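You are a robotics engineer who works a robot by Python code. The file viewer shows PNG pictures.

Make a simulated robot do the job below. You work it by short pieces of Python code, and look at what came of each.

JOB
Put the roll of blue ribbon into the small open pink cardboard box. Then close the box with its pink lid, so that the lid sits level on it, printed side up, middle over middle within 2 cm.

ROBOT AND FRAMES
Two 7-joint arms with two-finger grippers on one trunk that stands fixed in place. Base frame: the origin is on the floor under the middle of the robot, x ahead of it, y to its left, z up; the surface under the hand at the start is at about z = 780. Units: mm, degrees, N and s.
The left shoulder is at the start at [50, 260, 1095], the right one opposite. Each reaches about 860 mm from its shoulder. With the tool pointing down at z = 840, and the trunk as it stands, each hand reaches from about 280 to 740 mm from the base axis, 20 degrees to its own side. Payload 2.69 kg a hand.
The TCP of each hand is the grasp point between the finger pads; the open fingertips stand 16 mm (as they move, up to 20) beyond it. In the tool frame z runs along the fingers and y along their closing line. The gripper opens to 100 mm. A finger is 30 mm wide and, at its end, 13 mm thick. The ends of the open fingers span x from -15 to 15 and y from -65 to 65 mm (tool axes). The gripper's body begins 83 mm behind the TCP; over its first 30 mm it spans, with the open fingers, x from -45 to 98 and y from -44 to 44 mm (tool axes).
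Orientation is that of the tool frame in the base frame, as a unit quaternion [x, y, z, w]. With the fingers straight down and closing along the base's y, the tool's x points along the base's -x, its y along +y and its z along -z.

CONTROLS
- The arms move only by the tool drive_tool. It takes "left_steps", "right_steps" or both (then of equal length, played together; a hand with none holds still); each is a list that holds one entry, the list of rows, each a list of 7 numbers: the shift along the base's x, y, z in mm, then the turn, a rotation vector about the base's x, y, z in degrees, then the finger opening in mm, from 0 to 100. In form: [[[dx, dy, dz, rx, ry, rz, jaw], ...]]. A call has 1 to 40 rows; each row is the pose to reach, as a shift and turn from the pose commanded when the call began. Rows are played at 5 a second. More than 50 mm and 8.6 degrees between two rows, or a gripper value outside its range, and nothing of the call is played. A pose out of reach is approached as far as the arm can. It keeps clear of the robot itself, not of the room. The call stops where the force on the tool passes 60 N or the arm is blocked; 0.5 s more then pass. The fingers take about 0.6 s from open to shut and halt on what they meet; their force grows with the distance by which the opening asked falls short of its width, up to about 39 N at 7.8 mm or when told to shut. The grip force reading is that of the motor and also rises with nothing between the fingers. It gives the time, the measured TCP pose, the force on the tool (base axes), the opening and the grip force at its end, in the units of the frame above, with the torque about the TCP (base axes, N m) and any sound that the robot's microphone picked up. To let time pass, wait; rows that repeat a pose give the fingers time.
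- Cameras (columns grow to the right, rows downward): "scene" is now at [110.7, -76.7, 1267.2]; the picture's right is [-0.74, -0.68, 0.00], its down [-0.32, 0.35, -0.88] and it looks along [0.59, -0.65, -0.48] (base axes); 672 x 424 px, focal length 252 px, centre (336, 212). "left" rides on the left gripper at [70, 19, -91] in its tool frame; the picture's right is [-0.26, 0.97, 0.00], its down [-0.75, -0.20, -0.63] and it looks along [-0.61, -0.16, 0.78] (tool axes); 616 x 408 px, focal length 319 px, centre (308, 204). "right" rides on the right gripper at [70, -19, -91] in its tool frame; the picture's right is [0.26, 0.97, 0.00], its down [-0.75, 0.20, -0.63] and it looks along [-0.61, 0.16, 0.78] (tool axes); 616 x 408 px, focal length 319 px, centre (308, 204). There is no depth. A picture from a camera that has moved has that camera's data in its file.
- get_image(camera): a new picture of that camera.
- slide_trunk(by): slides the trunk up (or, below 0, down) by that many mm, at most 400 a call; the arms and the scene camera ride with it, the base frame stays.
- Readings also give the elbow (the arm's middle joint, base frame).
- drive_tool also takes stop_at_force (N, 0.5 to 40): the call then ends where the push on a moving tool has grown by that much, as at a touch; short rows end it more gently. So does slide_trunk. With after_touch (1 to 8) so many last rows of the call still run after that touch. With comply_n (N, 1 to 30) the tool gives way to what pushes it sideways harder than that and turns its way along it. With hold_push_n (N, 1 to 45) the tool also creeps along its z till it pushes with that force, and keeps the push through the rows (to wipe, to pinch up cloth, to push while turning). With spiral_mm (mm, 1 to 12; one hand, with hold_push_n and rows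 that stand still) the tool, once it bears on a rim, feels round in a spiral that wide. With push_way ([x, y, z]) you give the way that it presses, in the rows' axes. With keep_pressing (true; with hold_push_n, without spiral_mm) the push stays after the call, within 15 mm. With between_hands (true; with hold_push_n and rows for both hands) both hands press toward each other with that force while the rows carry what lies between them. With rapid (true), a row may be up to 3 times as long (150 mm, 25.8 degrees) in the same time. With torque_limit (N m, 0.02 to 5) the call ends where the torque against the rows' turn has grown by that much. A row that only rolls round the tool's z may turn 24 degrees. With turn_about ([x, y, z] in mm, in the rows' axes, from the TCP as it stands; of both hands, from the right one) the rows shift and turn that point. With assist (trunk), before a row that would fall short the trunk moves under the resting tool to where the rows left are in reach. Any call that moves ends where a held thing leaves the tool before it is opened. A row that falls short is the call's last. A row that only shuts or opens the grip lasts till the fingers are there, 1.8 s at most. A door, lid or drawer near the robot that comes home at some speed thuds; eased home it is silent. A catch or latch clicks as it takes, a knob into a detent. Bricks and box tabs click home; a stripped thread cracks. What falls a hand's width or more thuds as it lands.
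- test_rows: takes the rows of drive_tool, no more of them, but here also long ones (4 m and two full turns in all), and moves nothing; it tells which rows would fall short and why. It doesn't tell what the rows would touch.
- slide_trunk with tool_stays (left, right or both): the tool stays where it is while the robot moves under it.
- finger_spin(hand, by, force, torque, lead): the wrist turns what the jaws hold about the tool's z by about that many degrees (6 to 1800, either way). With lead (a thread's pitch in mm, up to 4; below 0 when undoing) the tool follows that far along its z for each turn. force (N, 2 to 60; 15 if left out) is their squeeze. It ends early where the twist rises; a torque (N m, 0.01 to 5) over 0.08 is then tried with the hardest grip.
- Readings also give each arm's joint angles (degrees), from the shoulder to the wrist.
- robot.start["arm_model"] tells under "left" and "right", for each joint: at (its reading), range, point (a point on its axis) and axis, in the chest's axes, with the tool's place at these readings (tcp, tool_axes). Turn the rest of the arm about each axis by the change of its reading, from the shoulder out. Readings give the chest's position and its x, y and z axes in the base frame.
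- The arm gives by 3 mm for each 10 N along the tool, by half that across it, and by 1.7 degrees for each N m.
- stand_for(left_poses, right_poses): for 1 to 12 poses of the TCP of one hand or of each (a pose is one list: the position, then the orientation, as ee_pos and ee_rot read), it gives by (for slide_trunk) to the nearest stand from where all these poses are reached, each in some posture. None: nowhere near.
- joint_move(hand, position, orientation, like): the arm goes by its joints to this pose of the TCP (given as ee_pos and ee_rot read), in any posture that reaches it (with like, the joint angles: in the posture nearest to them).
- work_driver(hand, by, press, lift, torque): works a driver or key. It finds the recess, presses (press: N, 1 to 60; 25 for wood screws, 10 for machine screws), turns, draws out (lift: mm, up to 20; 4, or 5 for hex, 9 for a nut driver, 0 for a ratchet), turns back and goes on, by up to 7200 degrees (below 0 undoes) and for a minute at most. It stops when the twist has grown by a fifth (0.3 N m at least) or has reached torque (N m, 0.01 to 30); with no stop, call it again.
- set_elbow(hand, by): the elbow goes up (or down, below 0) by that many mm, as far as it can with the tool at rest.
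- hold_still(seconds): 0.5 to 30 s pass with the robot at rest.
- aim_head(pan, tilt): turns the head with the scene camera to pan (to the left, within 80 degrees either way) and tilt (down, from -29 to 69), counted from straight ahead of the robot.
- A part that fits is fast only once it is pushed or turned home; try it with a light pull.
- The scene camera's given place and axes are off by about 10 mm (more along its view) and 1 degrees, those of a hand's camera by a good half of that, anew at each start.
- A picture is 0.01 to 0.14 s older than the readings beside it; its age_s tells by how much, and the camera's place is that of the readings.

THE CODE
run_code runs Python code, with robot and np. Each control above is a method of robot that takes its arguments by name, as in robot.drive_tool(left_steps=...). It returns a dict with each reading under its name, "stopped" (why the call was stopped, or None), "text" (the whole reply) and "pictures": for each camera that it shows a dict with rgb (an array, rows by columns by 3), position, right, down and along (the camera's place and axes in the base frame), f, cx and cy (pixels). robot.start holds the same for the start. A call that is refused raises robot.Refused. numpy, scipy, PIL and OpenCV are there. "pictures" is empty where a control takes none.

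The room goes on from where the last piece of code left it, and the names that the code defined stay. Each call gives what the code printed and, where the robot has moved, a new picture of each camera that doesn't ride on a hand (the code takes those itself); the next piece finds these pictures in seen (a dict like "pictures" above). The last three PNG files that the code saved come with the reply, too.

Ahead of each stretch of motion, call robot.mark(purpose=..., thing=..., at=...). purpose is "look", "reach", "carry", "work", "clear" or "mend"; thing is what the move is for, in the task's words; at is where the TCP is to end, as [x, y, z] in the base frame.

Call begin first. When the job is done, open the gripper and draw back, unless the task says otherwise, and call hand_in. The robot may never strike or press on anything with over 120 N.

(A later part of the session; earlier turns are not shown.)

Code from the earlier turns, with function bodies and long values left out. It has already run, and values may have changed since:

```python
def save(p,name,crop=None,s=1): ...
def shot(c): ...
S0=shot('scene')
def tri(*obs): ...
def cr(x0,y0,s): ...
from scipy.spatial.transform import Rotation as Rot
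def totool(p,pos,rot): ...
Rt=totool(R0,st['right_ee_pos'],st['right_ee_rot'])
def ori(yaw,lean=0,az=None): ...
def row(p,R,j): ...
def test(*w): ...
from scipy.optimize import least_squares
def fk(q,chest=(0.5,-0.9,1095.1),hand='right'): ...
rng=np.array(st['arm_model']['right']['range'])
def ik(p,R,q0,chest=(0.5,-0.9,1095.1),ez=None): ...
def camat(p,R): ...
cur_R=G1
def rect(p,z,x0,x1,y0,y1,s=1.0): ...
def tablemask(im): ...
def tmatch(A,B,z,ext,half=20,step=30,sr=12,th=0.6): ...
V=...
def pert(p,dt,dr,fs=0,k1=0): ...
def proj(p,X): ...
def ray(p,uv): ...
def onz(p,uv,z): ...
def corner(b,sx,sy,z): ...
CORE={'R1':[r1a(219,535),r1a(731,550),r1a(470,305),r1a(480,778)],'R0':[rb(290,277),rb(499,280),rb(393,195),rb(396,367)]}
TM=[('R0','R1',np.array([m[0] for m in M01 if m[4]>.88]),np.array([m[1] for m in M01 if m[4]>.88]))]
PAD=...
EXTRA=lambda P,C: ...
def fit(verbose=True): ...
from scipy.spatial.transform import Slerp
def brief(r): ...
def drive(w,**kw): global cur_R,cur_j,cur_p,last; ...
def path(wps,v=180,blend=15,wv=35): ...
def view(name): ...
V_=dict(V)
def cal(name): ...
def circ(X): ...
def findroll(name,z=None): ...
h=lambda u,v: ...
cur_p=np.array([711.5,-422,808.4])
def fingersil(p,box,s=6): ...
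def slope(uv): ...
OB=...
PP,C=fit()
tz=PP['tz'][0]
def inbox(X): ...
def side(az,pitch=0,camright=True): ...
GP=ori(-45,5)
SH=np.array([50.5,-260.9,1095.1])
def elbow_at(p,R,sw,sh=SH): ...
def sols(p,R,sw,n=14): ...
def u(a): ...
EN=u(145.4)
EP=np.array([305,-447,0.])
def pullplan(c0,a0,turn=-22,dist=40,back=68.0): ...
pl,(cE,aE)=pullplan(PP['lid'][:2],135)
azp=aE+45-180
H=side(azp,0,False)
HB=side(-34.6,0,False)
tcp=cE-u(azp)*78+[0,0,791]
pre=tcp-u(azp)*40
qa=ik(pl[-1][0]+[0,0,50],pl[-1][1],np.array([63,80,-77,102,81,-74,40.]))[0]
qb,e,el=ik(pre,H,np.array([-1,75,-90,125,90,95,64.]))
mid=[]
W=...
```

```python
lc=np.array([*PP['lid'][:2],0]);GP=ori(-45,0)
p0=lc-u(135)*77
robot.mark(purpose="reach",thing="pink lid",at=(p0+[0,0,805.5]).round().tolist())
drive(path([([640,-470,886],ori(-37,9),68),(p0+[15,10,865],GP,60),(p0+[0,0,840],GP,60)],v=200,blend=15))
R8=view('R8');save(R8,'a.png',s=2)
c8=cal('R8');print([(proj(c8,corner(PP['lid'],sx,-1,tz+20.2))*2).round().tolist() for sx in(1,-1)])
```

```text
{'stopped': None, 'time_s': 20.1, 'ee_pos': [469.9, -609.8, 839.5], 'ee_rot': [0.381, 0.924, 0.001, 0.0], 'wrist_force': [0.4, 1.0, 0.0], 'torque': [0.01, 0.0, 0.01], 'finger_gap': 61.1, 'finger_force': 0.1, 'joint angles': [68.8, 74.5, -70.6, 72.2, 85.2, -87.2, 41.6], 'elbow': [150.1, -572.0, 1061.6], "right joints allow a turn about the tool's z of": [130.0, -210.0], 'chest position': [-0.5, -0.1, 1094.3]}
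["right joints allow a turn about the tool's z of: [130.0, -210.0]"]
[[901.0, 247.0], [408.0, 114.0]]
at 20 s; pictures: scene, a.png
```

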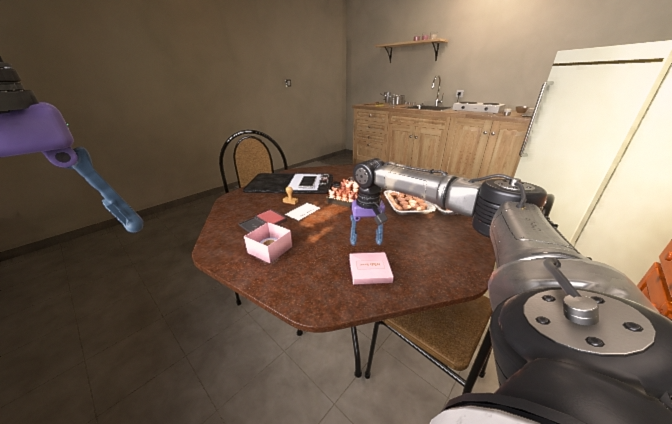

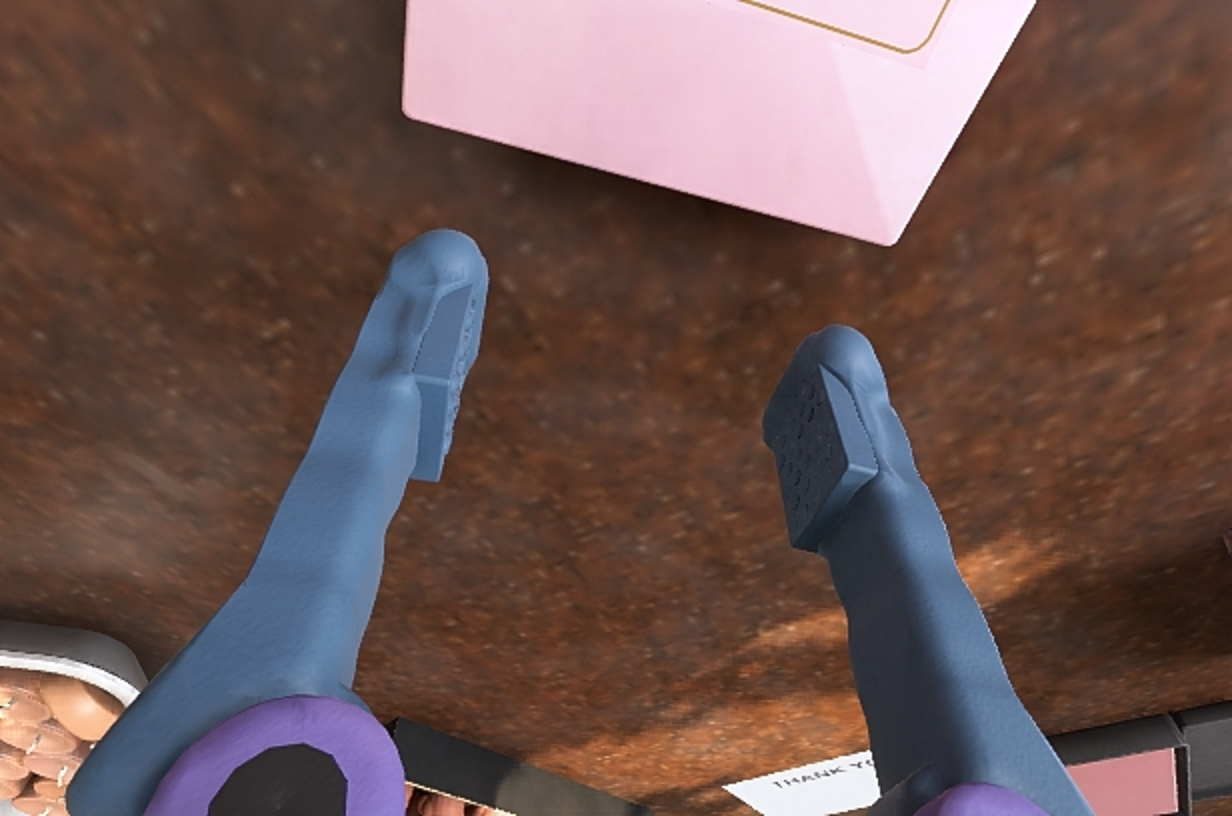

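```python
pl,(cE,aE)=pullplan(PP['lid'][:2],135)
pl=[(np.array([p[0],p[1],806.]),R,j) for p,R,j in pl]
robot.mark(purpose="work",thing="pink lid",at=pl[-1][0].round().tolist())
drive(path([(p0+[0,0,806],GP,60)]+pl,v=75,blend=3))
R9=view('R9');S9=shot('scene');save(R9,'a.png',s=2);save(S9,'b.png',(300,220,460,340),7)
```

```text
{'stopped': None, 'time_s': 23.4, 'ee_pos': [373.3, -519.4, 804.7], 'ee_rot': [0.552, 0.834, 0.0, 0.001], 'wrist_force': [0.0, 1.4, -0.7], 'torque': [0.0, 0.06, 0.0], 'finger_gap': 61.1, 'finger_force': 0.2, 'joint angles': [62.9, 90.0, -77.3, 106.3, 85.8, -76.1, 83.9], 'elbow': [68.5, -590.3, 1086.6], "right joints allow a turn about the tool's z of": [80.0, -250.0], 'chest position': [-1.0, -0.1, 1093.4]}
["right joints allow a turn about the tool's z of: [80.0, -250.0]"]
at 23 s; pictures: scene, a.png, b.png
```

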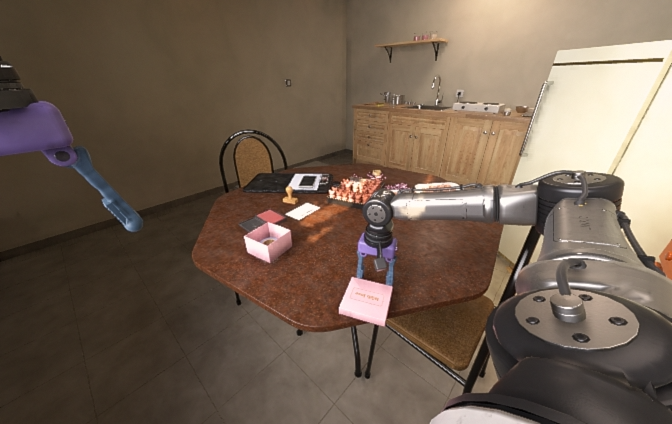

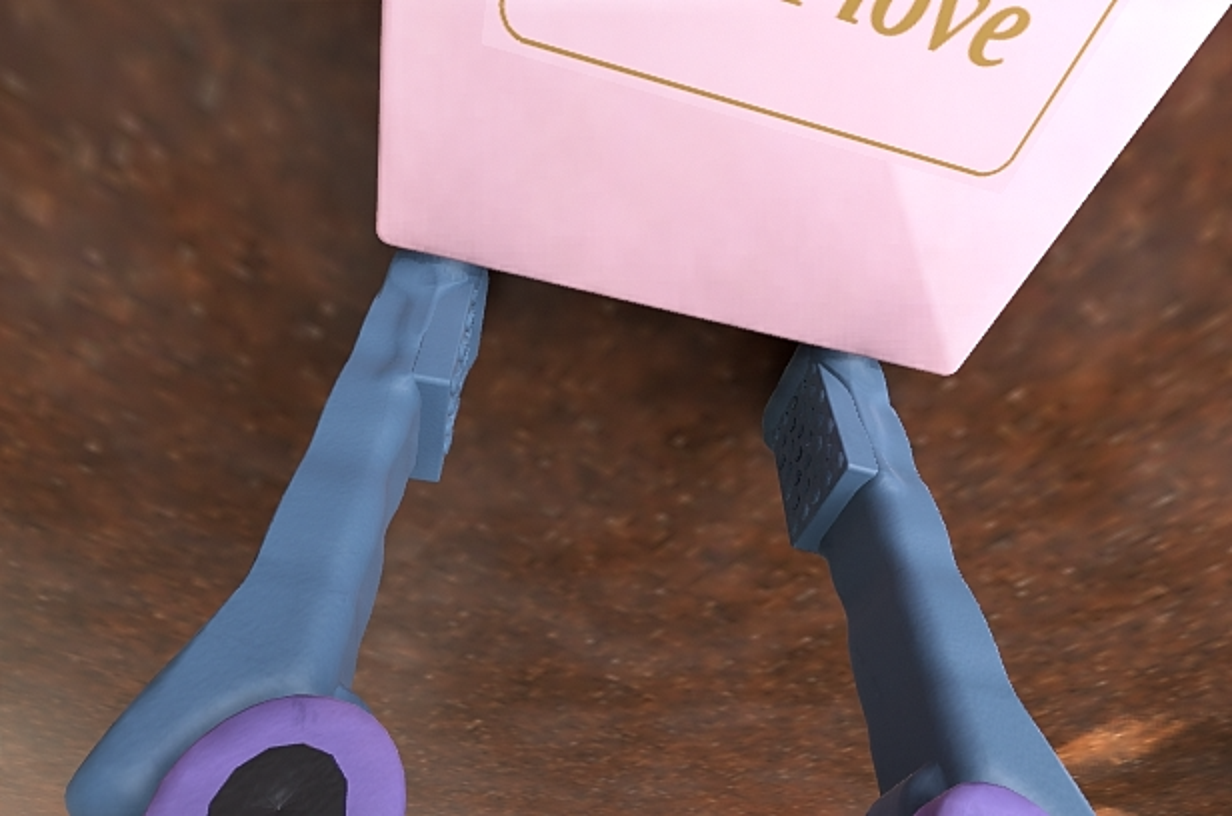

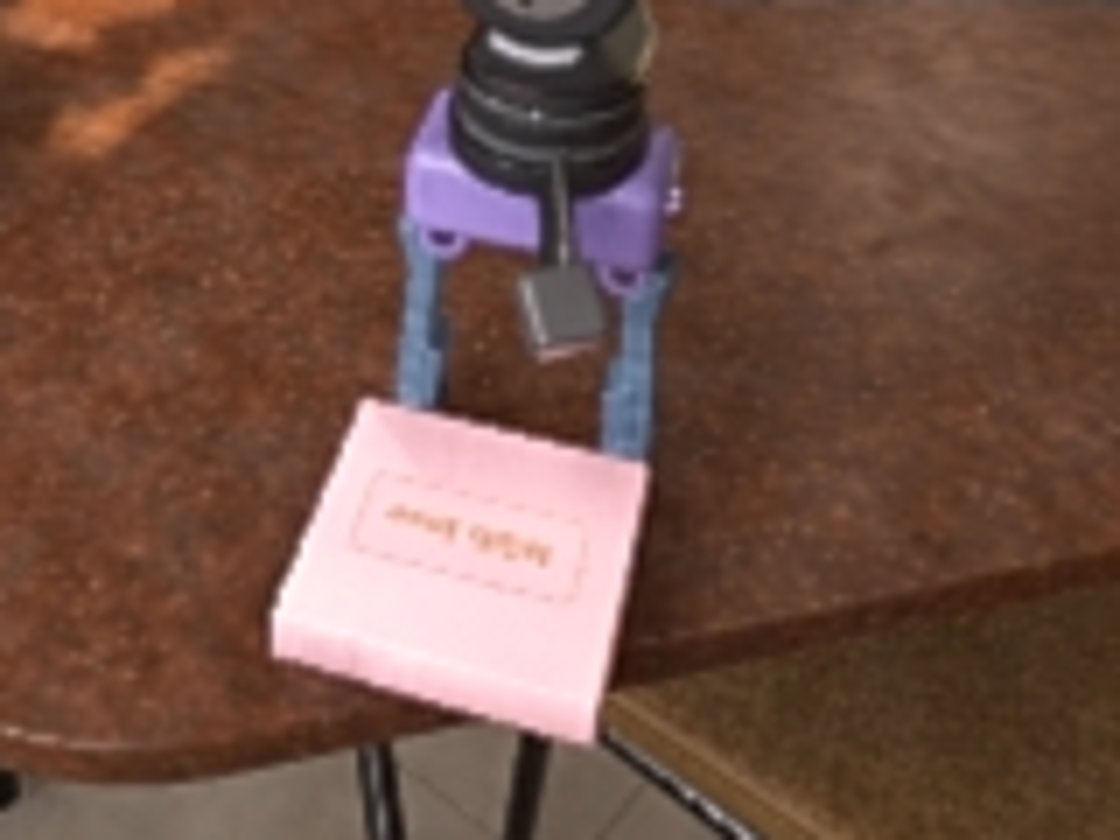

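```python
c9=cal('R9');zl=tz+19.8
A=onz(c9,[h(400,249),h(930,373)],zl);Lf=onz(c9,[h(377,220),h(383,5)],zl);Rg=onz(c9,[h(965,358),h(1225,9)],zl)
d=A[1]-A[0];yaw=np.degrees(np.arctan2(d[1],d[0]));ex,ey=u(yaw),u(yaw+90)
print(yaw,Lf@ex,Rg@ex,A@ey,'tool x of far side',(A[0]-last['right_ee_pos'])@ey)
LC=ex*(np.mean(Lf@ex)+np.mean(Rg@ex))/2+ey*(np.mean(A@ey)+53)
CN=LC+53*(ey-ex);print(LC,CN,'overhang',(CN-EP)@EN)
s9=cr(300,220,7);cs9=pert(S9,PP['st'],PP['sr'],*PP['sintr'])
print(onz(cs9,[s9(600,700),s9(272,615),s9(365,398),s9(650,463)],tz+20),onz(cs9,s9(594,745),tz))
azp=yaw-45;H=side(azp,0,False)
# swing by wrist path and tool direction
def clearance(p,R,j):
    pts=[[sx*15,sy*(j/2+15),z] for sx in(1,-1) for sy in(1,-1) for z in(20,0,-20)]+[[x,sy*50,z] for x in(-45,45,98) for sy in(1,-1) for z in(-83,-120)]+[[sx*55,sy*55,z] for sx in(1,-1) for sy in(1,-1) for z in(-160,-250)]
    X=R.apply(pts)+p;over=((X-EP)@EN<10)&((X-[427,-289,0])@u(101)<10)
    nl=(abs((X-LC)@ex)<65)&(abs((X-LC)@ey)<65)
    return min([999]+list(X[over,2]-tz)+list(X[nl,2]-tz-20))
pre=CN-u(azp)*50+[0,0,792]
up=cur_p-ey*8+[0,0,45]
for name,W in {'direct':[(up,cur_R,60),([345,-450,885],Slerp([0,1],Rot.concatenate([cur_R,H]))(0.6),60),(CN+[-20,10,850],H,60),(pre,H,60)],
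  'bowed':[(up,cur_R,60),([375,-440,870],mid[3][1],60),([335,-385,870],mid[6][1],60),([265,-395,835],mid[9][1],60),(pre,H,60)]}.items():
    pw=path(W,v=200,wv=38);print(name,len(pw),test(*pw[:40]))
    q=np.array(last['right_joint angles'])
    for i,(p,R,j) in enumerate(pw):
        q,e,el=ik(p,R,q)
        if i%2==0 or i==len(pw)-1: print(p.round(),q.round(),round(e,1),el.round(),round(clearance(p,R,j)))
```

```text
22.97526529658809 [91.93 92.14] [197.45 197.45] [-610.8 -610.8] tool x of far side 13.112534558322947
[ 350.99 -457.05    0.  ] [ 281.51 -428.94    0.  ] overhang 29.592629637563498
[[ 282.11 -427.16  801.43]
 [ 379.69 -383.18  801.43]
 [ 421.26 -482.06  801.43]
 [ 323.52 -524.7   801.43]] [ 281.9  -426.33  781.43]
direct 18 right hand would fall short: row 10, 11, 12, 13, 14, 15, 16, 17, 18 (row 10: joint 4 at its end (1 is at the shoulder); short by 9.0 mm and 6.0 degrees; another posture of the arm reaches the last pose; with assist the robot looks for a place from which the rows are in reach)
[ 374. -522.  819.] [ 64.  90. -76. 106.  87. -78.  83.] 0.0 [  68. -591. 1092.] -3
[ 373. -519.  855.] [ 66.  95. -74. 112.  87. -76.  86.] 0.0 [  43. -591. 1104.] 28
[ 365. -499.  863.] [ 67. 104. -78. 124.  80. -60.  98.] 0.0 [  -4. -586. 1123.] 27
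[ 357. -480.  872.] [ 69. 111. -85. 135.  62. -46. 116.] 0.0 [ -44. -576. 1133.] 27
[ 349. -461.  880.] [  78.  116. -101.  143.   32.  -41.  140.] 0.0 [ -76. -565. 1117.] 31
[ 330. -445.  879.] [ 126.  147. -138.  144.   31.  -39.  106.] 20.5 [-160. -452.  926.] 27
[ 299. -433.  866.] [ 108.  147. -147.  144.  -38.  -21.  171.] 21.1 [-202. -450.  996.] 14
[ 267. -421.  851.] [ 106.  147. -147.  144.  -37.  -21.  172.] 64.1 [-205. -450. 1003.] 4
[ 241. -412.  804.] [ 100.  147. -147.  144.  -35.  -20.  172.] 91.2 [-213. -450. 1032.] 999
[ 235. -410.  792.] [  99.  147. -147.  144.  -34.  -19.  172.] 96.6 [-215. -450. 1038.] 999
bowed 21 right hand would fall short: row 16, 17, 18, 19, 20, 21 (row 16: joint 2, 3, 5 at its end (1 is at the shoulder); short by 15.0 mm and 7.0 degrees; another posture of the arm reaches the last pose; with assist the robot looks for a place from which the rows are in reach)
[ 374. -522.  819.] [ 64.  90. -76. 106.  87. -78.  83.] 0.0 [  68. -591. 1092.] -3
[ 376. -514.  854.] [ 66.  94. -74. 109.  91. -77.  80.] 0.0 [  49. -591. 1102.] 28
[ 376. -482.  861.] [ 67. 100. -78. 115.  99. -62.  72.] 0.0 [  15. -589. 1115.] 25
[ 375. -450.  868.] [ 69. 105. -84. 119. 110. -47.  58.] 0.0 [ -12. -585. 1121.] 24
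[ 364. -425.  870.] [ 74. 111. -95. 125. 121. -31.  45.] 0.0 [ -48. -576. 1122.] 21
[ 347. -402.  870.] [  90.  119. -117.  130.  131.  -19.   28.] 0.0 [ -96. -557. 1086.] 18
[ 329. -386.  867.] [ 108.  134. -137.  134.  133.  -16.   14.] 0.0 [-154. -508. 1015.] 15
[ 303. -390.  854.] [ 109.  147. -147.  138.  163.   -7.  -28.] 0.0 [-199. -450.  989.] 92
[ 277. -393.  841.] [  99.  147. -147.  140.   58.   13.   79.] 32.0 [-214. -450. 1034.] 82
[ 249. -403.  812.] [  93.  147. -147.  141.   79.   19.   59.] 68.2 [-219. -450. 1066.] 999
[ 235. -410.  792.] [  90.  147. -147.  141.   89.   21.   50.] 87.6 [-220. -450. 1076.] 999
at 23 s; pictures: scene
```

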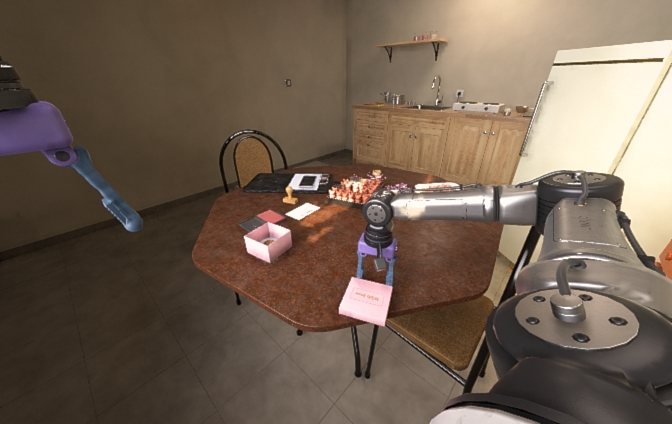

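```python
def emul(W,dz,v=200,wv=38,show=True,tail=[]):
    global cur_p
    sv=cur_p.copy();cur_p=sv+[0,0,dz]
    pw=path(W,v=v,wv=wv);cur_p=sv
    sh=[(np.array(p)-[0,0,dz],R,j) for p,R,j in pw+tail]
    print('dz',dz,len(pw),test(*sh[:40]),'min clear',round(min(clearance(*x) for x in pw)))
    if show:
        q=np.array(last['right_joint angles'])
        for i,(p,R,j) in enumerate(sh):
            q,e,el=ik(p,R,q)
            if i%3==0 or i>=len(pw)-1: print((p+[0,0,dz]).round(),q.round(),round(e,1),(el+[0,0,dz]).round(),round(clearance(p+[0,0,dz],R,j)))
    return pw
SL=Slerp([0,1],Rot.concatenate([cur_R,H]))
tcp=CN-u(azp)*3+[0,0,792]
tail=[(tcp,H,60),(tcp+[10,0,40],H,10),(np.array([450,-390,880]),HB,10),(np.array([630,-365,880]),HB,10),(np.array([630,-365,853]),HB,10)]
for dz in(70,110,150):
    emul([([330,-450,885],SL(0.6),60),(CN+[-25,10,845],SL(0.93),60),(pre,H,60)],dz,tail=tail,show=dz==150)
    emul([([365,-460,880],mid[3][1],60),([320,-400,872],mid[6][1],60),([260,-400,830],mid[9][1],60),(pre,H,60)],dz,tail=tail,show=dz==150)
```

```text
dz 70 16 every row is in reach min clear 7
dz 70 20 right hand would fall short: row 15, 18, 19, 20, 21, 22, 23, 24, 25 (row 15: the arm would meet the robot's body; short by 13.0 mm and 7.0 degrees; another posture of the arm reaches the last pose; with assist the robot looks for a place from which the rows are in reach) min clear -5
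dz 110 16 every row is in reach min clear 7
dz 110 20 right hand would fall short: row 15, 18, 19, 20, 21, 22, 23, 24, 25 (row 15: the arm would meet the robot's body; short by 13.0 mm and 7.0 degrees; another posture of the arm reaches the last pose; with assist the robot looks for a place from which the rows are in reach) min clear -5
dz 150 16 every row is in reach min clear 7
[ 371. -517.  953.] [ 62.  91. -78. 108.  85. -73.  86.] 0.0 [  63. -591. 1243.] 130
[ 357. -494.  930.] [ 59. 100. -87. 122.  66. -46. 107.] 0.0 [  17. -589. 1267.] 93
[ 341. -468.  903.] [  67.  102. -114.  130.    5.  -34.  162.] 0.0 [  -2. -587. 1258.] 56
[ 314. -443.  877.] [  96.  114. -147.  133.  -18.  -33.  172.] 44.1 [ -71. -567. 1215.] 24
[ 265. -422.  849.] [ 106.  147. -147.  129.   55.   -4.   83.] 108.9 [-205. -450. 1155.] 88
[ 235. -410.  792.] [ 104.  147. -147.  123.  129.   -8.   12.] 164.5 [-208. -450. 1163.] 999
[ 279. -428.  792.] [ 113.  147. -147.  120.  108.  -11.   32.] 159.2 [-193. -450. 1126.] -54
[ 289. -428.  832.] [ 111.  147. -147.  124.   98.   -5.   42.] 138.2 [-196. -450. 1132.] 11
[ 450 -390  880] [  50.   50. -113.  104.  146.  107.   42.] 0.0 [ 218. -503. 1095.] 49
[ 630 -365  880] [  57.   33. -106.   72.  156.   86.   39.] 0.0 [ 290. -425. 1086.] 44
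[ 630 -365  853] [  55.   30. -106.   66.  156.   84.   42.] 0.0 [ 289. -409. 1071.] 17
dz 150 20 right hand would fall short: row 15, 18, 19, 20, 21, 22, 23, 24, 25 (row 15: the arm would meet the robot's body; short by 13.0 mm and 7.0 degrees; another posture of the arm reaches the last pose; with assist the robot looks for a place from which the rows are in reach) min clear -5
[ 373. -516.  951.] [ 62.  91. -78. 107.  87. -73.  83.] 0.0 [  65. -591. 1242.] 128
[ 369. -487.  915.] [ 58.  97. -86. 110.  96. -45.  68.] 0.0 [  36. -591. 1256.] 78
[ 360. -454.  879.] [  63.   97. -106.  108.  138.  -20.   17.] 0.0 [  29. -591. 1250.] 32
[ 333. -418.  874.] [ 101.  111. -147.  116.  164.  -15.  -17.] 22.0 [ -50. -574. 1208.] 23
[ 303. -400.  860.] [ 101.  125. -147.  123.  164.  -12.  -21.] 70.0 [-122. -538. 1194.] 9
[ 270. -400.  837.] [ 111.  147. -147.  121.  134.  -20.    1.] 110.3 [-197. -450. 1134.] 78
[ 239. -409.  798.] [ 105.  147. -147.  123.  133.   -9.    7.] 158.3 [-207. -450. 1161.] 999
[ 235. -410.  792.] [ 104.  147. -147.  123.  129.   -8.   12.] 164.5 [-208. -450. 1163.] 999
[ 279. -428.  792.] [ 113.  147. -147.  120.  108.  -11.   32.] 159.2 [-193. -450. 1126.] -54
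[ 289. -428.  832.] [ 111.  147. -147.  124.   98.   -5.   42.] 138.2 [-196. -450. 1132.] 11
[ 450 -390  880] [  50.   50. -113.  104.  146.  107.   42.] 0.0 [ 218. -503. 1095.] 49
[ 630 -365  880] [  57.   33. -106.   72.  156.   86.   39.] 0.0 [ 290. -425. 1086.] 44
[ 630 -365  853] [  55.   30. -106.   66.  156.   84.   42.] 0.0 [ 289. -409. 1071.] 17
at 23 s; pictures: scene
```

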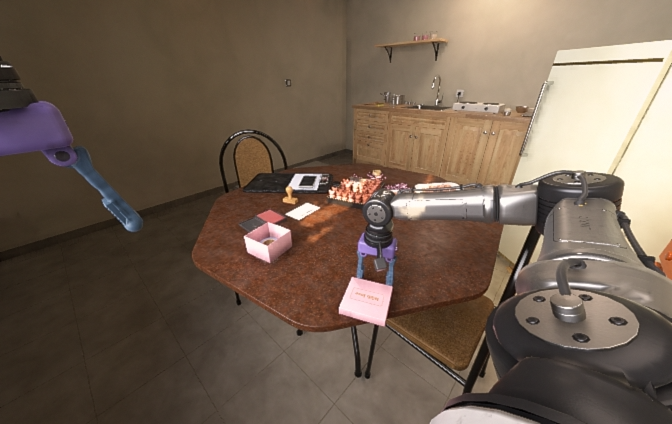

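```python
robot.mark(purpose="reach",thing="pink lid",at=tcp.round().tolist())
drive(path([(cur_p-ey*7+[0,0,4],cur_R,60),(cur_p-ey*8+[0,0,22],cur_R,60)],v=120,blend=3))
r=robot.slide_trunk(by=90);last=r;brief(r)
cur_p=cur_p+[0,0,90];print(cur_p)
for W in([([335,-452,895],SL(0.6),55),(CN+[-22,9,862],SL(0.93),48),(pre,H,46)],[([330,-450,890],SL(0.6),55),(CN+[-25,10,852],SL(0.93),48),(pre,H,46)]):
    pw=path(W,v=200,wv=38);print(len(pw),test(*(pw+tail)),[round(clearance(*x)) for x in pw])
def dik(p,R,q,ch):
    for _ in range(40):
        a,b,pts=fk(q,ch);e=np.r_[p-a,3*np.degrees((R*b.inv()).as_rotvec())]
        if np.linalg.norm(e)<0.2: break
        J=np.zeros((6,7))
        for k in range(7):
            qq=q.copy();qq[k]+=0.1;a2,b2,_=fk(qq,ch);J[:,k]=np.r_[a2-a,3*np.degrees((b2*b.inv()).as_rotvec())]/0.1
        dq=J.T@np.linalg.solve(J@J.T+0.05*np.eye(6),e);dq*=min(1,3/abs(dq).max())
        q=np.clip(q+dq,rng[:,0],rng[:,1])
    return q,np.linalg.norm(e),pts[3]
q=np.array(last['right_joint angles'])
for p,R,j in pw+tail:
    q,e,el=dik(p,R,q,np.array(last['chest position']));print(p.round(),q.round(),round(e,1),el.round())
```

```text
{'stopped': None, 'time_s': 24.5, 'ee_pos': [374.7, -526.1, 826.5], 'ee_rot': [0.552, 0.834, 0.001, 0.002], 'wrist_force': [0.9, 1.5, 0.3], 'torque': [0.01, -0.02, 0.03], 'finger_gap': 61.1, 'finger_force': 0.0, 'joint angles': [64.4, 90.7, -75.2, 105.7, 87.3, -79.4, 82.4], 'elbow': [67.8, -588.8, 1091.6], "right joints allow a turn about the tool's z of": [90.0, -250.0], 'chest position': [-1.0, -0.0, 1093.4]}
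["right joints allow a turn about the tool's z of: [90.0, -250.0]"]
{'stopped': None, 'time_s': 26.2, 'ee_pos': [375.9, -527.0, 916.6], 'ee_rot': [0.552, 0.834, 0.0, 0.001], 'wrist_force': [0.5, -0.6, 0.3], 'torque': [0.01, -0.04, 0.02], 'finger_gap': 61.1, 'finger_force': 0.0, 'joint angles': [65.8, 90.6, -76.8, 105.6, 87.2, -79.2, 82.4], 'elbow': [68.7, -590.6, 1181.0], 'chest position': [0.7, -1.5, 1185.3]}
[ 376.13 -526.85  918.  ]
16 right hand would fall short: row 10, 11, 12, 13, 14, 15, 16, 17, 18, 19, 20, 21 (row 10: joint 3, 7 at its end (1 is at the shoulder); short by 11.0 mm and 4.0 degrees; another posture of the arm reaches the last pose; with assist the robot looks for a place from which the rows are in reach) [94, 88, 80, 72, 65, 59, 54, 49, 44, 37, 30, 25, 94, 999, 999, 999]
16 right hand would fall short: row 10, 11, 12, 13, 14, 15, 16, 17, 18, 19, 20, 21 (row 10: joint 3, 7 at its end (1 is at the shoulder); short by 10.0 mm and 4.0 degrees; another posture of the arm reaches the last pose; with assist the robot looks for a place from which the rows are in reach) [94, 88, 79, 71, 63, 57, 50, 45, 40, 32, 24, 17, 88, 999, 999, 999]
[ 374. -524.  917.] [ 65.  92. -77. 108.  87. -76.  84.] 0.0 [  59. -592. 1186.]
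[ 370. -517.  914.] [ 65.  95. -78. 112.  85. -70.  88.] 0.0 [  43. -592. 1193.]
[ 365. -508.  911.] [ 64.  99. -81. 118.  80. -61.  94.] 0.0 [  21. -590. 1204.]
[ 359. -498.  907.] [ 63. 103. -84. 124.  72. -51. 103.] 0.0 [   2. -587. 1213.]
[ 353. -488.  904.] [ 62. 106. -88. 129.  60. -43. 114.] 0.0 [ -14. -584. 1220.]
[ 347. -479.  900.] [ 64. 108. -95. 133.  43. -37. 130.] 0.0 [ -26. -581. 1221.]
[ 341. -469.  897.] [  69.  110. -106.  136.   22.  -36.  147.] 0.0 [ -38. -579. 1213.]
[ 336. -459.  893.] [  77.  111. -119.  138.    0.  -37.  163.] 0.0 [ -48. -577. 1198.]
[ 328. -450.  889.] [  92.  114. -138.  139.  -17.  -40.  172.] 0.2 [ -71. -569. 1167.]
[ 313. -443.  881.] [ 104.  124. -147.  140.  -33.  -40.  172.] 64.0 [-117. -540. 1125.]
[ 296. -436.  872.] [ 111.  142. -147.  140.  -48.  -32.  172.] 124.2 [-181. -472. 1078.]
[ 279. -429.  864.] [ 116.  147. -147.  140.  -68.  -27.  172.] 189.6 [-186. -450. 1052.]
[ 263. -422.  854.] [ 113.  147. -147.  141.  -91.  -45.  172.] 288.6 [-192. -450. 1063.]
[ 248. -416.  828.] [ 111.  147. -147.  140. -103.  -66.  172.] 380.2 [-196. -450. 1073.]
[ 239. -412.  804.] [ 112.  147. -147.  139. -113.  -84.  172.] 456.4 [-195. -450. 1070.]
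[ 235. -410.  792.] [ 114.  147. -147.  136. -123.  -98.  172.] 506.4 [-189. -450. 1059.]
[ 279. -428.  792.] [ 122.  144. -147.  131. -125. -107.  172.] 536.1 [-162. -463. 1033.]
[ 289. -428.  832.] [ 124.  142. -147.  133. -125. -112.  172.] 526.4 [-150. -473. 1030.]
[ 450 -390  880] [ 150.  130. -147.  133. -130. -115.  156.] 625.1 [ -39. -522. 1002.]
[ 630 -365  880] [ 170.  108. -147.  129. -141. -115.  113.] 813.5 [  50. -577. 1087.]
[ 630 -365  853] [  95.   30. -133.   85. -152. -115.   42.] 638.5 [ 339. -422. 1202.]
at 26 s; pictures: scene
```

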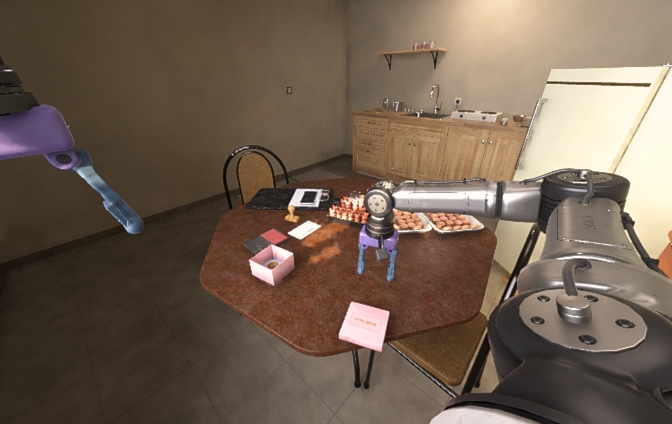

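```python
ch=np.array(last['chest position']);qa=np.array(last['right_joint angles'])
def iksw(p,R,sw,q0):
    el=elbow_at(p,R,sw,ch+[50,-260,0])
    def f(q):
        a,b,pts=fk(q,ch);return np.r_[a-p,3*np.degrees((b*R.inv()).as_rotvec()),0.3*(pts[3]-el),0.002*(q-q0)]
    s=least_squares(f,q0,bounds=(rng[:,0],rng[:,1]));return s.x,s.cost
for z in(792,830,860,890):
  for az in(azp,azp+10):
    for sw in(-10,0,10,20):
        pe=CN-u(az)*45+[0,0,z]
        qb,c=iksw(pe,side(az,0,False),sw,np.array([0,65,-90,110,100,100,50.]))
        tr=[fk(qa+(qb-qa)*s,ch) for s in np.linspace(0,1,21)]
        print(z,round(az),sw,qb.round(),round(c,1),'clear',round(min(clearance(a,b,61) for a,b,_ in tr)),'minz',round(min(a[2] for a,_,_ in tr)),'maxy',round(max(a[1] for a,_,_ in tr)))
```

```text
792 -22 -10 [  18.   63. -112.  111.  112.  114.   49.] 0.0 clear -69 minz 777 maxy -332
792 -22 0 [ -0.  65. -90. 111. 106. 106.  46.] 0.0 clear -65 minz 781 maxy -334
792 -22 10 [-19.  63. -68. 111. 100.  98.  44.] 0.0 clear -60 minz 782 maxy -326
792 -22 20 [-33.  59. -49. 111.  94.  89.  43.] 0.0 clear -50 minz 782 maxy -310
792 -12 -10 [  20.   68. -116.  109.  104.  107.   53.] 0.0 clear -79 minz 765 maxy -354
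792 -12 0 [ -2.  70. -90. 109.  98.  99.  52.] 0.0 clear -77 minz 768 maxy -358
792 -12 10 [-24.  68. -64. 109.  92.  91.  51.] 0.0 clear -70 minz 768 maxy -350
792 -12 20 [-39.  63. -44. 109.  87.  83.  51.] 0.0 clear -66 minz 766 maxy -335
830 -22 -10 [  23.   68. -117.  119.  111.  115.   46.] 0.0 clear -27 minz 806 maxy -321
830 -22 0 [ -0.  70. -90. 119. 105. 107.  43.] 0.0 clear -26 minz 807 maxy -324
830 -22 10 [-23.  68. -63. 119.  99.  98.  41.] 0.0 clear -27 minz 805 maxy -315
830 -22 20 [-40.  63. -43. 119.  94.  89.  40.] 0.0 clear -29 minz 802 maxy -297
830 -12 -10 [  27.   73. -124.  117.  103.  108.   51.] 0.0 clear -44 minz 789 maxy -344
830 -12 0 [ -2.  75. -90. 117.  98. 100.  49.] 0.0 clear -51 minz 790 maxy -350
830 -12 10 [-32.  73. -56. 117.  92.  91.  48.] 0.0 clear -43 minz 789 maxy -341
830 -12 20 [-49.  67. -35. 117.  87.  82.  48.] 0.0 clear -45 minz 786 maxy -322
860 -22 -10 [  27.   72. -120.  126.  109.  115.   43.] 0.7 clear -13 minz 819 maxy -314
860 -22 0 [ -0.  74. -90. 125. 104. 107.  41.] 0.0 clear -12 minz 819 maxy -317
860 -22 10 [-29.  71. -58. 125.  99.  98.  39.] 0.0 clear -14 minz 817 maxy -307
860 -22 20 [-46.  65. -37. 125.  95.  89.  38.] 0.0 clear -18 minz 813 maxy -288
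860 -12 -10 [  37.   76. -133.  123.  102.  109.   49.] 0.0 clear -35 minz 803 maxy -336
860 -12 0 [ -2.  80. -90. 123.  97. 100.  47.] 0.0 clear -36 minz 804 maxy -345
860 -12 10 [-41.  76. -47. 123.  93.  91.  47.] 0.0 clear -36 minz 802 maxy -333
860 -12 20 [-59.  69. -25. 123.  88.  82.  47.] 0.0 clear -33 minz 798 maxy -312
890 -22 -10 [  33.   76. -126.  131.  108.  115.   41.] 2.6 clear -6 minz 829 maxy -307
890 -22 0 [ -0.  78. -90. 131. 103. 108.  39.] 0.0 clear -11 minz 829 maxy -311
890 -22 10 [-37.  75. -50. 131.  99.  99.  37.] 0.0 clear -13 minz 826 maxy -299
890 -22 20 [-54.  68. -29. 131.  95.  89.  36.] 0.0 clear -8 minz 822 maxy -278
890 -12 -10 [  50.   79. -147.  129.  101.  109.   48.] 0.5 clear -24 minz 813 maxy -328
890 -12 0 [ -3.  84. -90. 129.  97. 100.  46.] 0.0 clear -33 minz 815 maxy -340
890 -12 10 [-58.  79. -31. 129.  93.  91.  45.] 0.0 clear -30 minz 812 maxy -325
890 -12 20 [-66.  72. -19. 128.  89.  85.  45.] 11.3 clear -25 minz 809 maxy -306
at 26 s; pictures: none, as the robot has not moved
```

```python
HL=side(azp,0,False);H=side(azp,0,True);HB=side(-34.6,0,True)
SL=Slerp([0,1],Rot.concatenate([cur_R,HL]))
def RS(s,sg): return SL(s)*Rot.from_euler('z',sg*180*s,degrees=True)
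for sg in(1,-1): print(sg,sum(np.degrees((RS(s+.05,sg)*RS(s,sg).inv()).magnitude()) for s in np.arange(0,.94,.05)))
tail=[(tcp,H,46),(tcp+[10,0,40],H,10),(np.array([450,-390,880]),HB,10),(np.array([630,-365,880]),HB,10),(np.array([630,-365,853]),HB,10)]
def show(pw,every=2):
    q=np.array(last['right_joint angles'])
    for i,(p,R,j) in enumerate(pw):
        q,e,el=dik(p,R,q,np.array(last['chest position']))
        if i%every==0 or i==len(pw)-1: print(p.round(),q.round(),round(e,1),el.round(),(p-R.apply([0,0,205])).round(),round(clearance(p,R,j)))
S2=Slerp([0,1],Rot.concatenate([cur_R,H]));print(np.degrees((H*cur_R.inv()).magnitude()))
cands={}
for nm,F in(('roll+',lambda s:RS(s,1)),('roll-',lambda s:RS(s,-1)),('slerp',S2)):
    W=[([365,-500,905],F(0.25),58),([345,-475,895],F(0.5),55),([305,-448,882],F(0.72),52),(CN+[-22,9,855],F(0.9),48),(pre,H,46)]
    pw=path(W,v=200,wv=40);cands[nm]=pw
    print(nm,len(pw),test(*(pw+tail)[:40]),min(round(clearance(*x)) for x in pw))
    if len(pw)<28: show(pw)
```

```text
1 222.27043411211892
-1 162.8929740323144
148.5835006662006
roll+ 32 right hand would fall short: row 16, 17, 18, 19, 20, 21, 22, 23, 24, 25, 26 (row 16: joint 2, 7 at its end (1 is at the shoulder); short by 4.0 mm and 5.0 degrees; another posture of the arm reaches the last pose; with assist the robot looks for a place from which the rows are in reach) 7
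roll- 24 every row is in reach 2
[ 375. -525.  917.] [ 66.  91. -77. 107.  86. -78.  81.] 0.2 [  64. -592. 1184.] [ 371. -523. 1122.] 95
[ 372. -517.  913.] [ 64.  95. -79. 114.  81. -69.  75.] 0.0 [  43. -592. 1193.] [ 343. -509. 1116.] 86
[ 368. -507.  909.] [ 63. 100. -81. 120.  75. -58.  66.] 0.0 [  19. -590. 1205.] [ 309. -498. 1105.] 77
[ 363. -498.  904.] [ 61. 104. -85. 125.  65. -47.  60.] 0.0 [  -1. -587. 1216.] [ 277. -488. 1090.] 72
[ 356. -489.  900.] [ 60. 106. -90. 131.  45. -40.  64.] 0.2 [ -13. -584. 1222.] [ 245. -469. 1072.] 72
[ 349. -479.  897.] [ 61. 108. -99. 135.  20. -35.  69.] 0.1 [ -25. -581. 1223.] [ 214. -456. 1050.] 67
[ 337. -469.  892.] [  65.  109. -111.  137.   -8.  -38.   76.] 0.2 [ -32. -580. 1216.] [ 183. -439. 1025.] 55
[ 320. -458.  887.] [  65.  106. -122.  139.  -33.  -49.   80.] 0.0 [ -23. -583. 1207.] [ 151. -417.  996.] 44
[ 303. -447.  880.] [  63.  101. -131.  138.  -51.  -63.   79.] 0.0 [   3. -589. 1195.] [ 121. -401.  963.] 34
[ 280. -433.  867.] [  58.   88. -140.  135.  -59.  -87.   71.] 0.0 [  66. -591. 1158.] [  92. -373.  924.] 19
[ 257. -419.  847.] [  49.   73. -142.  128.  -62. -109.   62.] 0.1 [ 124. -573. 1101.] [  65. -353.  875.] 2
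[ 239. -412.  802.] [  25.   64. -120.  114.  -66. -115.   51.] 1.2 [ 108. -551. 1036.] [  48. -336.  806.] 999
[ 235. -410.  792.] [  19.   63. -114.  111.  -68. -115.   49.] 0.5 [  98. -547. 1025.] [  45. -333.  792.] 999
slerp 21 every row is in reach 18
[ 375. -525.  917.] [ 66.  90. -77. 107.  85. -80.  83.] 0.0 [  69. -592. 1182.] [ 375. -518. 1122.] 95
[ 371. -516.  913.] [ 65.  89. -78. 114.  74. -83.  83.] 0.0 [  76. -591. 1178.] [ 367. -475. 1113.] 85
[ 367. -504.  907.] [ 63.  87. -80. 121.  59. -87.  84.] 0.1 [  86. -590. 1172.] [ 351. -426. 1096.] 73
[ 360. -493.  902.] [ 61.  85. -83. 128.  45. -92.  83.] 0.1 [  96. -588. 1163.] [ 326. -384. 1072.] 63
[ 351. -483.  898.] [ 58.  82. -88. 133.  29. -98.  81.] 0.2 [ 106. -586. 1151.] [ 295. -350. 1044.] 54
[ 340. -472.  893.] [  53.   80.  -94.  136.   11. -103.   77.] 0.0 [ 114. -582. 1137.] [ 258. -325. 1010.] 46
[ 321. -459.  887.] [  48.   77. -102.  138.   -9. -109.   71.] 0.0 [ 117. -579. 1121.] [ 211. -310.  974.] 38
[ 301. -445.  879.] [  44.   75. -111.  137.  -28. -113.   65.] 0.0 [ 119. -575. 1104.] [ 163. -305.  937.] 31
[ 274. -429.  864.] [  33.   72. -114.  132.  -48. -115.   57.] 3.2 [ 111. -569. 1080.] [ 112. -307.  894.] 18
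[ 248. -415.  825.] [  22.   67. -113.  121.  -63. -115.   50.] 0.5 [  98. -558. 1048.] [  66. -322.  834.] 999
[ 235. -410.  792.] [  19.   63. -114.  111.  -68. -115.   49.] 0.2 [  97. -547. 1025.] [  45. -333.  792.] 999
at 26 s; pictures: scene
```

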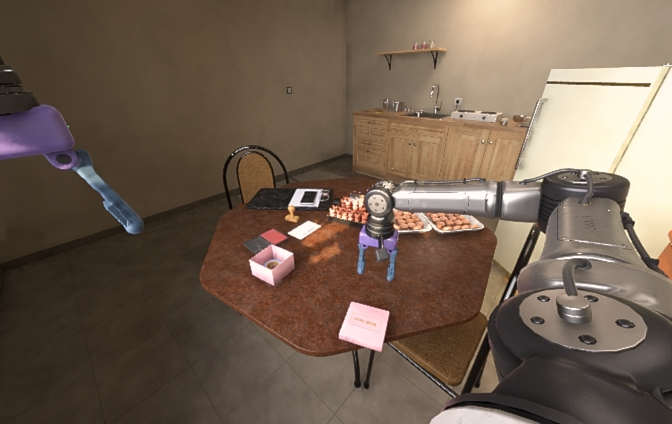

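```python
robot.mark(purpose="reach",thing="pink lid",at=tcp.round().tolist())
drive(cands['slerp'])
R10=view('R10');S10=shot('scene');save(R10,'a.png',s=2);save(S10,'b.png',(310,280,490,400),6)
```

```text
{'stopped': None, 'time_s': 30.8, 'ee_pos': [233.5, -409.3, 791.4], 'ee_rot': [0.394, -0.586, 0.587, -0.396], 'wrist_force': [0.2, 0.6, 0.4], 'torque': [0.0, -0.02, -0.05], 'finger_gap': 46.6, 'finger_force': 0.1, 'joint angles': [13.7, 63.8, -107.7, 111.3, -70.2, -112.7, 47.9], 'elbow': [83.5, -546.7, 1024.3], "right joints allow a turn about the tool's z of": [120.0, -220.0], 'chest position': [-0.0, 0.7, 1183.1]}
["right joints allow a turn about the tool's z of: [120.0, -220.0]"]
at 31 s; pictures: scene, a.png, b.png
```

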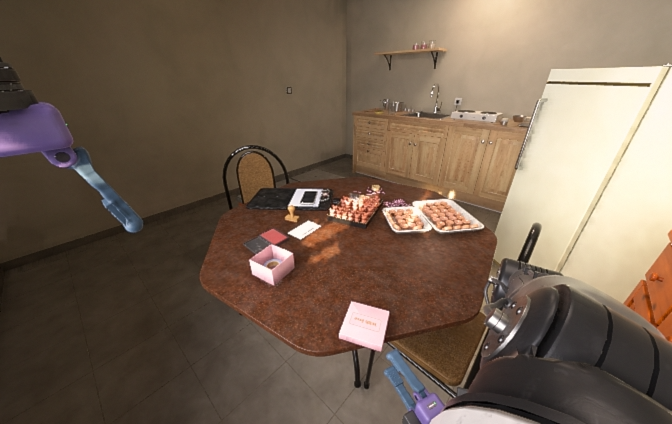

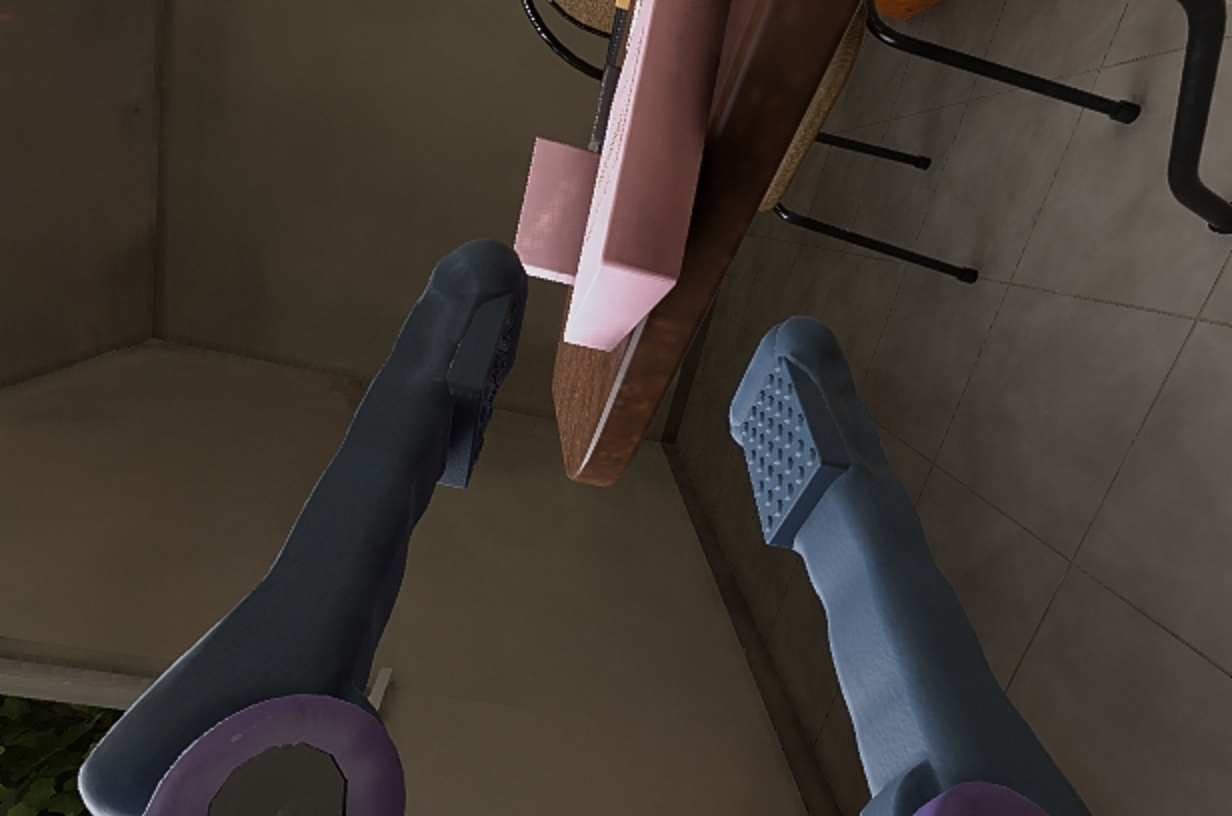

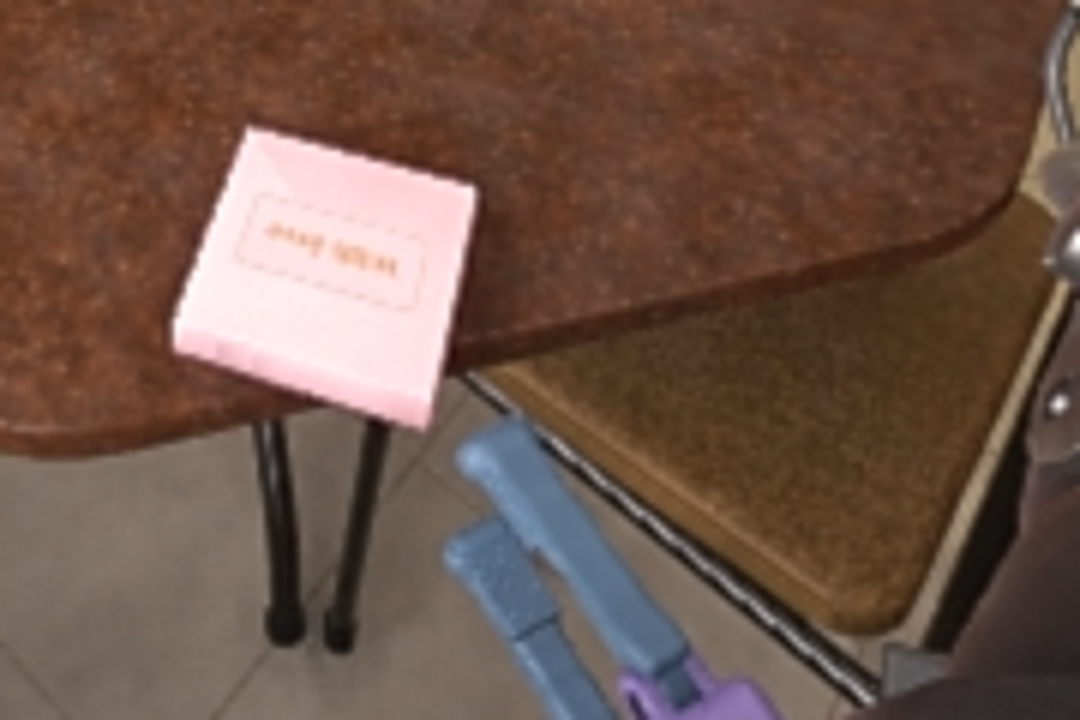

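```python
save(R10,'a.png',(245,55,365,190),8)
import inspect
def fit2(extra_objs={},verbose=True):
    P0={k:v.copy() for k,v in PP.items() if not k.startswith('nR')};P0.update(extra_objs)
    for k in V: P0['n'+k]=np.zeros(6)
    keys=list(P0);idx=np.cumsum([0]+[len(P0[k]) for k in keys])
    un=lambda x:{k:x[idx[i]:idx[i+1]] for i,k in enumerate(keys)}
    def cams(P):
        C={k:pert(p,R.apply(P['mt'])+P['n'+k][:3],R.apply(P['mr'])+P['n'+k][3:],*P['intr']) for k,(p,R,_) in V.items()}
        C['S0']=pert(S0,P['st'],P['sr'],*P['sintr']);C['T']=pert(Rt,P['mt'],P['mr'],*P['intr']);return C
    def f(x):
        P=un(x);C=cams(P);tz=P['tz'][0]
        r=[P['mt']/4,P['mr']/0.5,P['st']/8,P['sr']/0.8,P['intr']/[.003,.003],P['sintr']/[.01,.02],[(tz-780)/8]]
        for k in V: r.append(P['n'+k]/[.4,.4,.4,.08,.08,.08])
        for v,o,sx,sy,t,uv in OB:
            ob=P[o] if len(P[o])==6 else np.r_[P[o],P['lid'][3:]]
            r.append((proj(C[v],corner(ob,sx,sy,tz+t*ob[5]))-uv)/0.5)
        for v,uv in CORE.items(): r.append((np.linalg.norm(onz(C[v],uv,tz+P['roll'][3])[:,:2]-P['roll'][:2],axis=1)-P['roll'][2])/0.4)
        for a,b,ua,ub in TM: r.append(((proj(C[a],onz(C[b],ub,tz))-ua)/0.25).ravel())
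        pd=P['pad']
        for (sx,sy,b),uv in PAD: r.append((proj(C['T'],[sx*pd[0],sy*pd[1+2*b],pd[2+2*b]])-uv)/1.0)
        return np.concatenate(r)
    s=least_squares(f,np.concatenate([P0[k] for k in keys]),loss='soft_l1',x_scale='jac')
    P=un(s.x);sd=un(np.sqrt(np.diag(np.linalg.inv(s.jac.T@s.jac))))
    print('rms',np.sqrt((s.fun**2).mean()))
    for k in keys: print(k,P[k]*(100 if 'intr' in k else 1),'+-',sd[k]*(100 if 'intr' in k else 1))
    return P,cams(P)
def isect(a,b,c,d):
    l=np.cross(np.cross([*a,1],[*b,1]),np.cross([*c,1],[*d,1]));return tuple(l[:2]/l[2])
for k in('R8','R9','R10'): V[k]=V_[k]
OB+=[('R8','lid',1,-1,1,h(894,248)),('R8','lid',-1,-1,1,h(402,117)),
('R9','lid2',-1,-1,1,isect(h(400,249),h(930,373),h(377,220),h(383,5))),('R9','lid2',1,-1,1,isect(h(400,249),h(930,373),h(965,358),h(1225,9))),
('R10','lid2',-1,1,1,h(602,260)),('R10','lid2',-1,1,0,h(678,282)),('R10','lid2',1,1,1,h(564,342)),('R10','lid2',1,1,0,h(611,352)),
('R10','box',-1,-1,1,h(537,137))]
PP,C=fit2({'lid2':np.array([351,-457,23.])});tz=PP['tz'][0]
L2=np.r_[PP['lid2'],PP['lid'][3:]]
CN=corner(L2,-1,1,tz+10);print(CN,V_['R10'][1].inv().apply(CN-V_['R10'][2]))
```

```text
rms 0.5796879195653455
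mt [-0.1  -1.04  0.91] +- [0.57 0.31 0.67]
mr [ 0.58 -0.63  0.25] +- [0.05 0.05 0.09]
intr [0.07 0.12] +- [0.16 0.15]
st [-4.74 -6.2   2.29] +- [5.7  6.38 5.61]
sr [ 0.22 -0.61 -0.2 ] +- [0.42 0.35 0.34]
sintr [-0.11  0.45] +- [0.82 1.95]
tz [778.1] +- [0.57]
box [ 710.74 -421.36   10.44  100.34   99.43   61.64] +- [0.72 0.39 0.11 0.33 0.23 0.19]
lid [ 413.29 -555.36   45.11  106.49  106.46   20.02] +- [0.59 0.37 0.14 0.3  0.45 0.22]
roll [ 584.02 -456.67   22.8    17.82] +- [0.91 0.38 0.17 1.04]
pad [ 10.62  51.21   7.23  43.15 -19.37] +- [0.24 0.53 0.88 0.4  0.62]
lid2 [ 349.95 -455.65   23.03] +- [0.62 0.36 0.16]
nR0 [ 0.06  0.09  0.05 -0.02  0.02  0.  ] +- [0.36 0.38 0.37 0.06 0.05 0.04]
nR1 [-0.33  0.2   0.03  0.04 -0.01  0.01] +- [0.25 0.26 0.25 0.05 0.05 0.04]
nR3 [ 0.1  -0.68 -0.41 -0.04  0.01 -0.06] +- [0.22 0.3  0.25 0.05 0.05 0.05]
nR4 [ 0.   -0.14 -0.02 -0.02 -0.09 -0.09] +- [0.24 0.28 0.25 0.05 0.05 0.06]
nR5 [-0.1   0.56  0.12  0.11  0.02  0.03] +- [0.28 0.42 0.28 0.08 0.07 0.06]
nR6 [ 0.19 -0.35 -0.39 -0.03  0.03  0.04] +- [0.27 0.34 0.27 0.07 0.07 0.08]
nR7 [-0.17  0.01  0.26 -0.01 -0.01  0.  ] +- [0.31 0.32 0.35 0.07 0.07 0.07]
nR8 [ 0.2   0.07 -0.13  0.01 -0.02 -0.01] +- [0.36 0.32 0.36 0.08 0.08 0.08]
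nR9 [ 0.03  0.05  0.29 -0.   -0.01  0.01] +- [0.4  0.38 0.36 0.08 0.08 0.08]
nR10 [-0.02  0.03  0.06  0.    0.    0.01] +- [0.4  0.39 0.4  0.08 0.07 0.07]
[ 280.13 -427.5   788.1 ] [-0.66  3.44 50.04]
at 31 s; pictures: a.png
```

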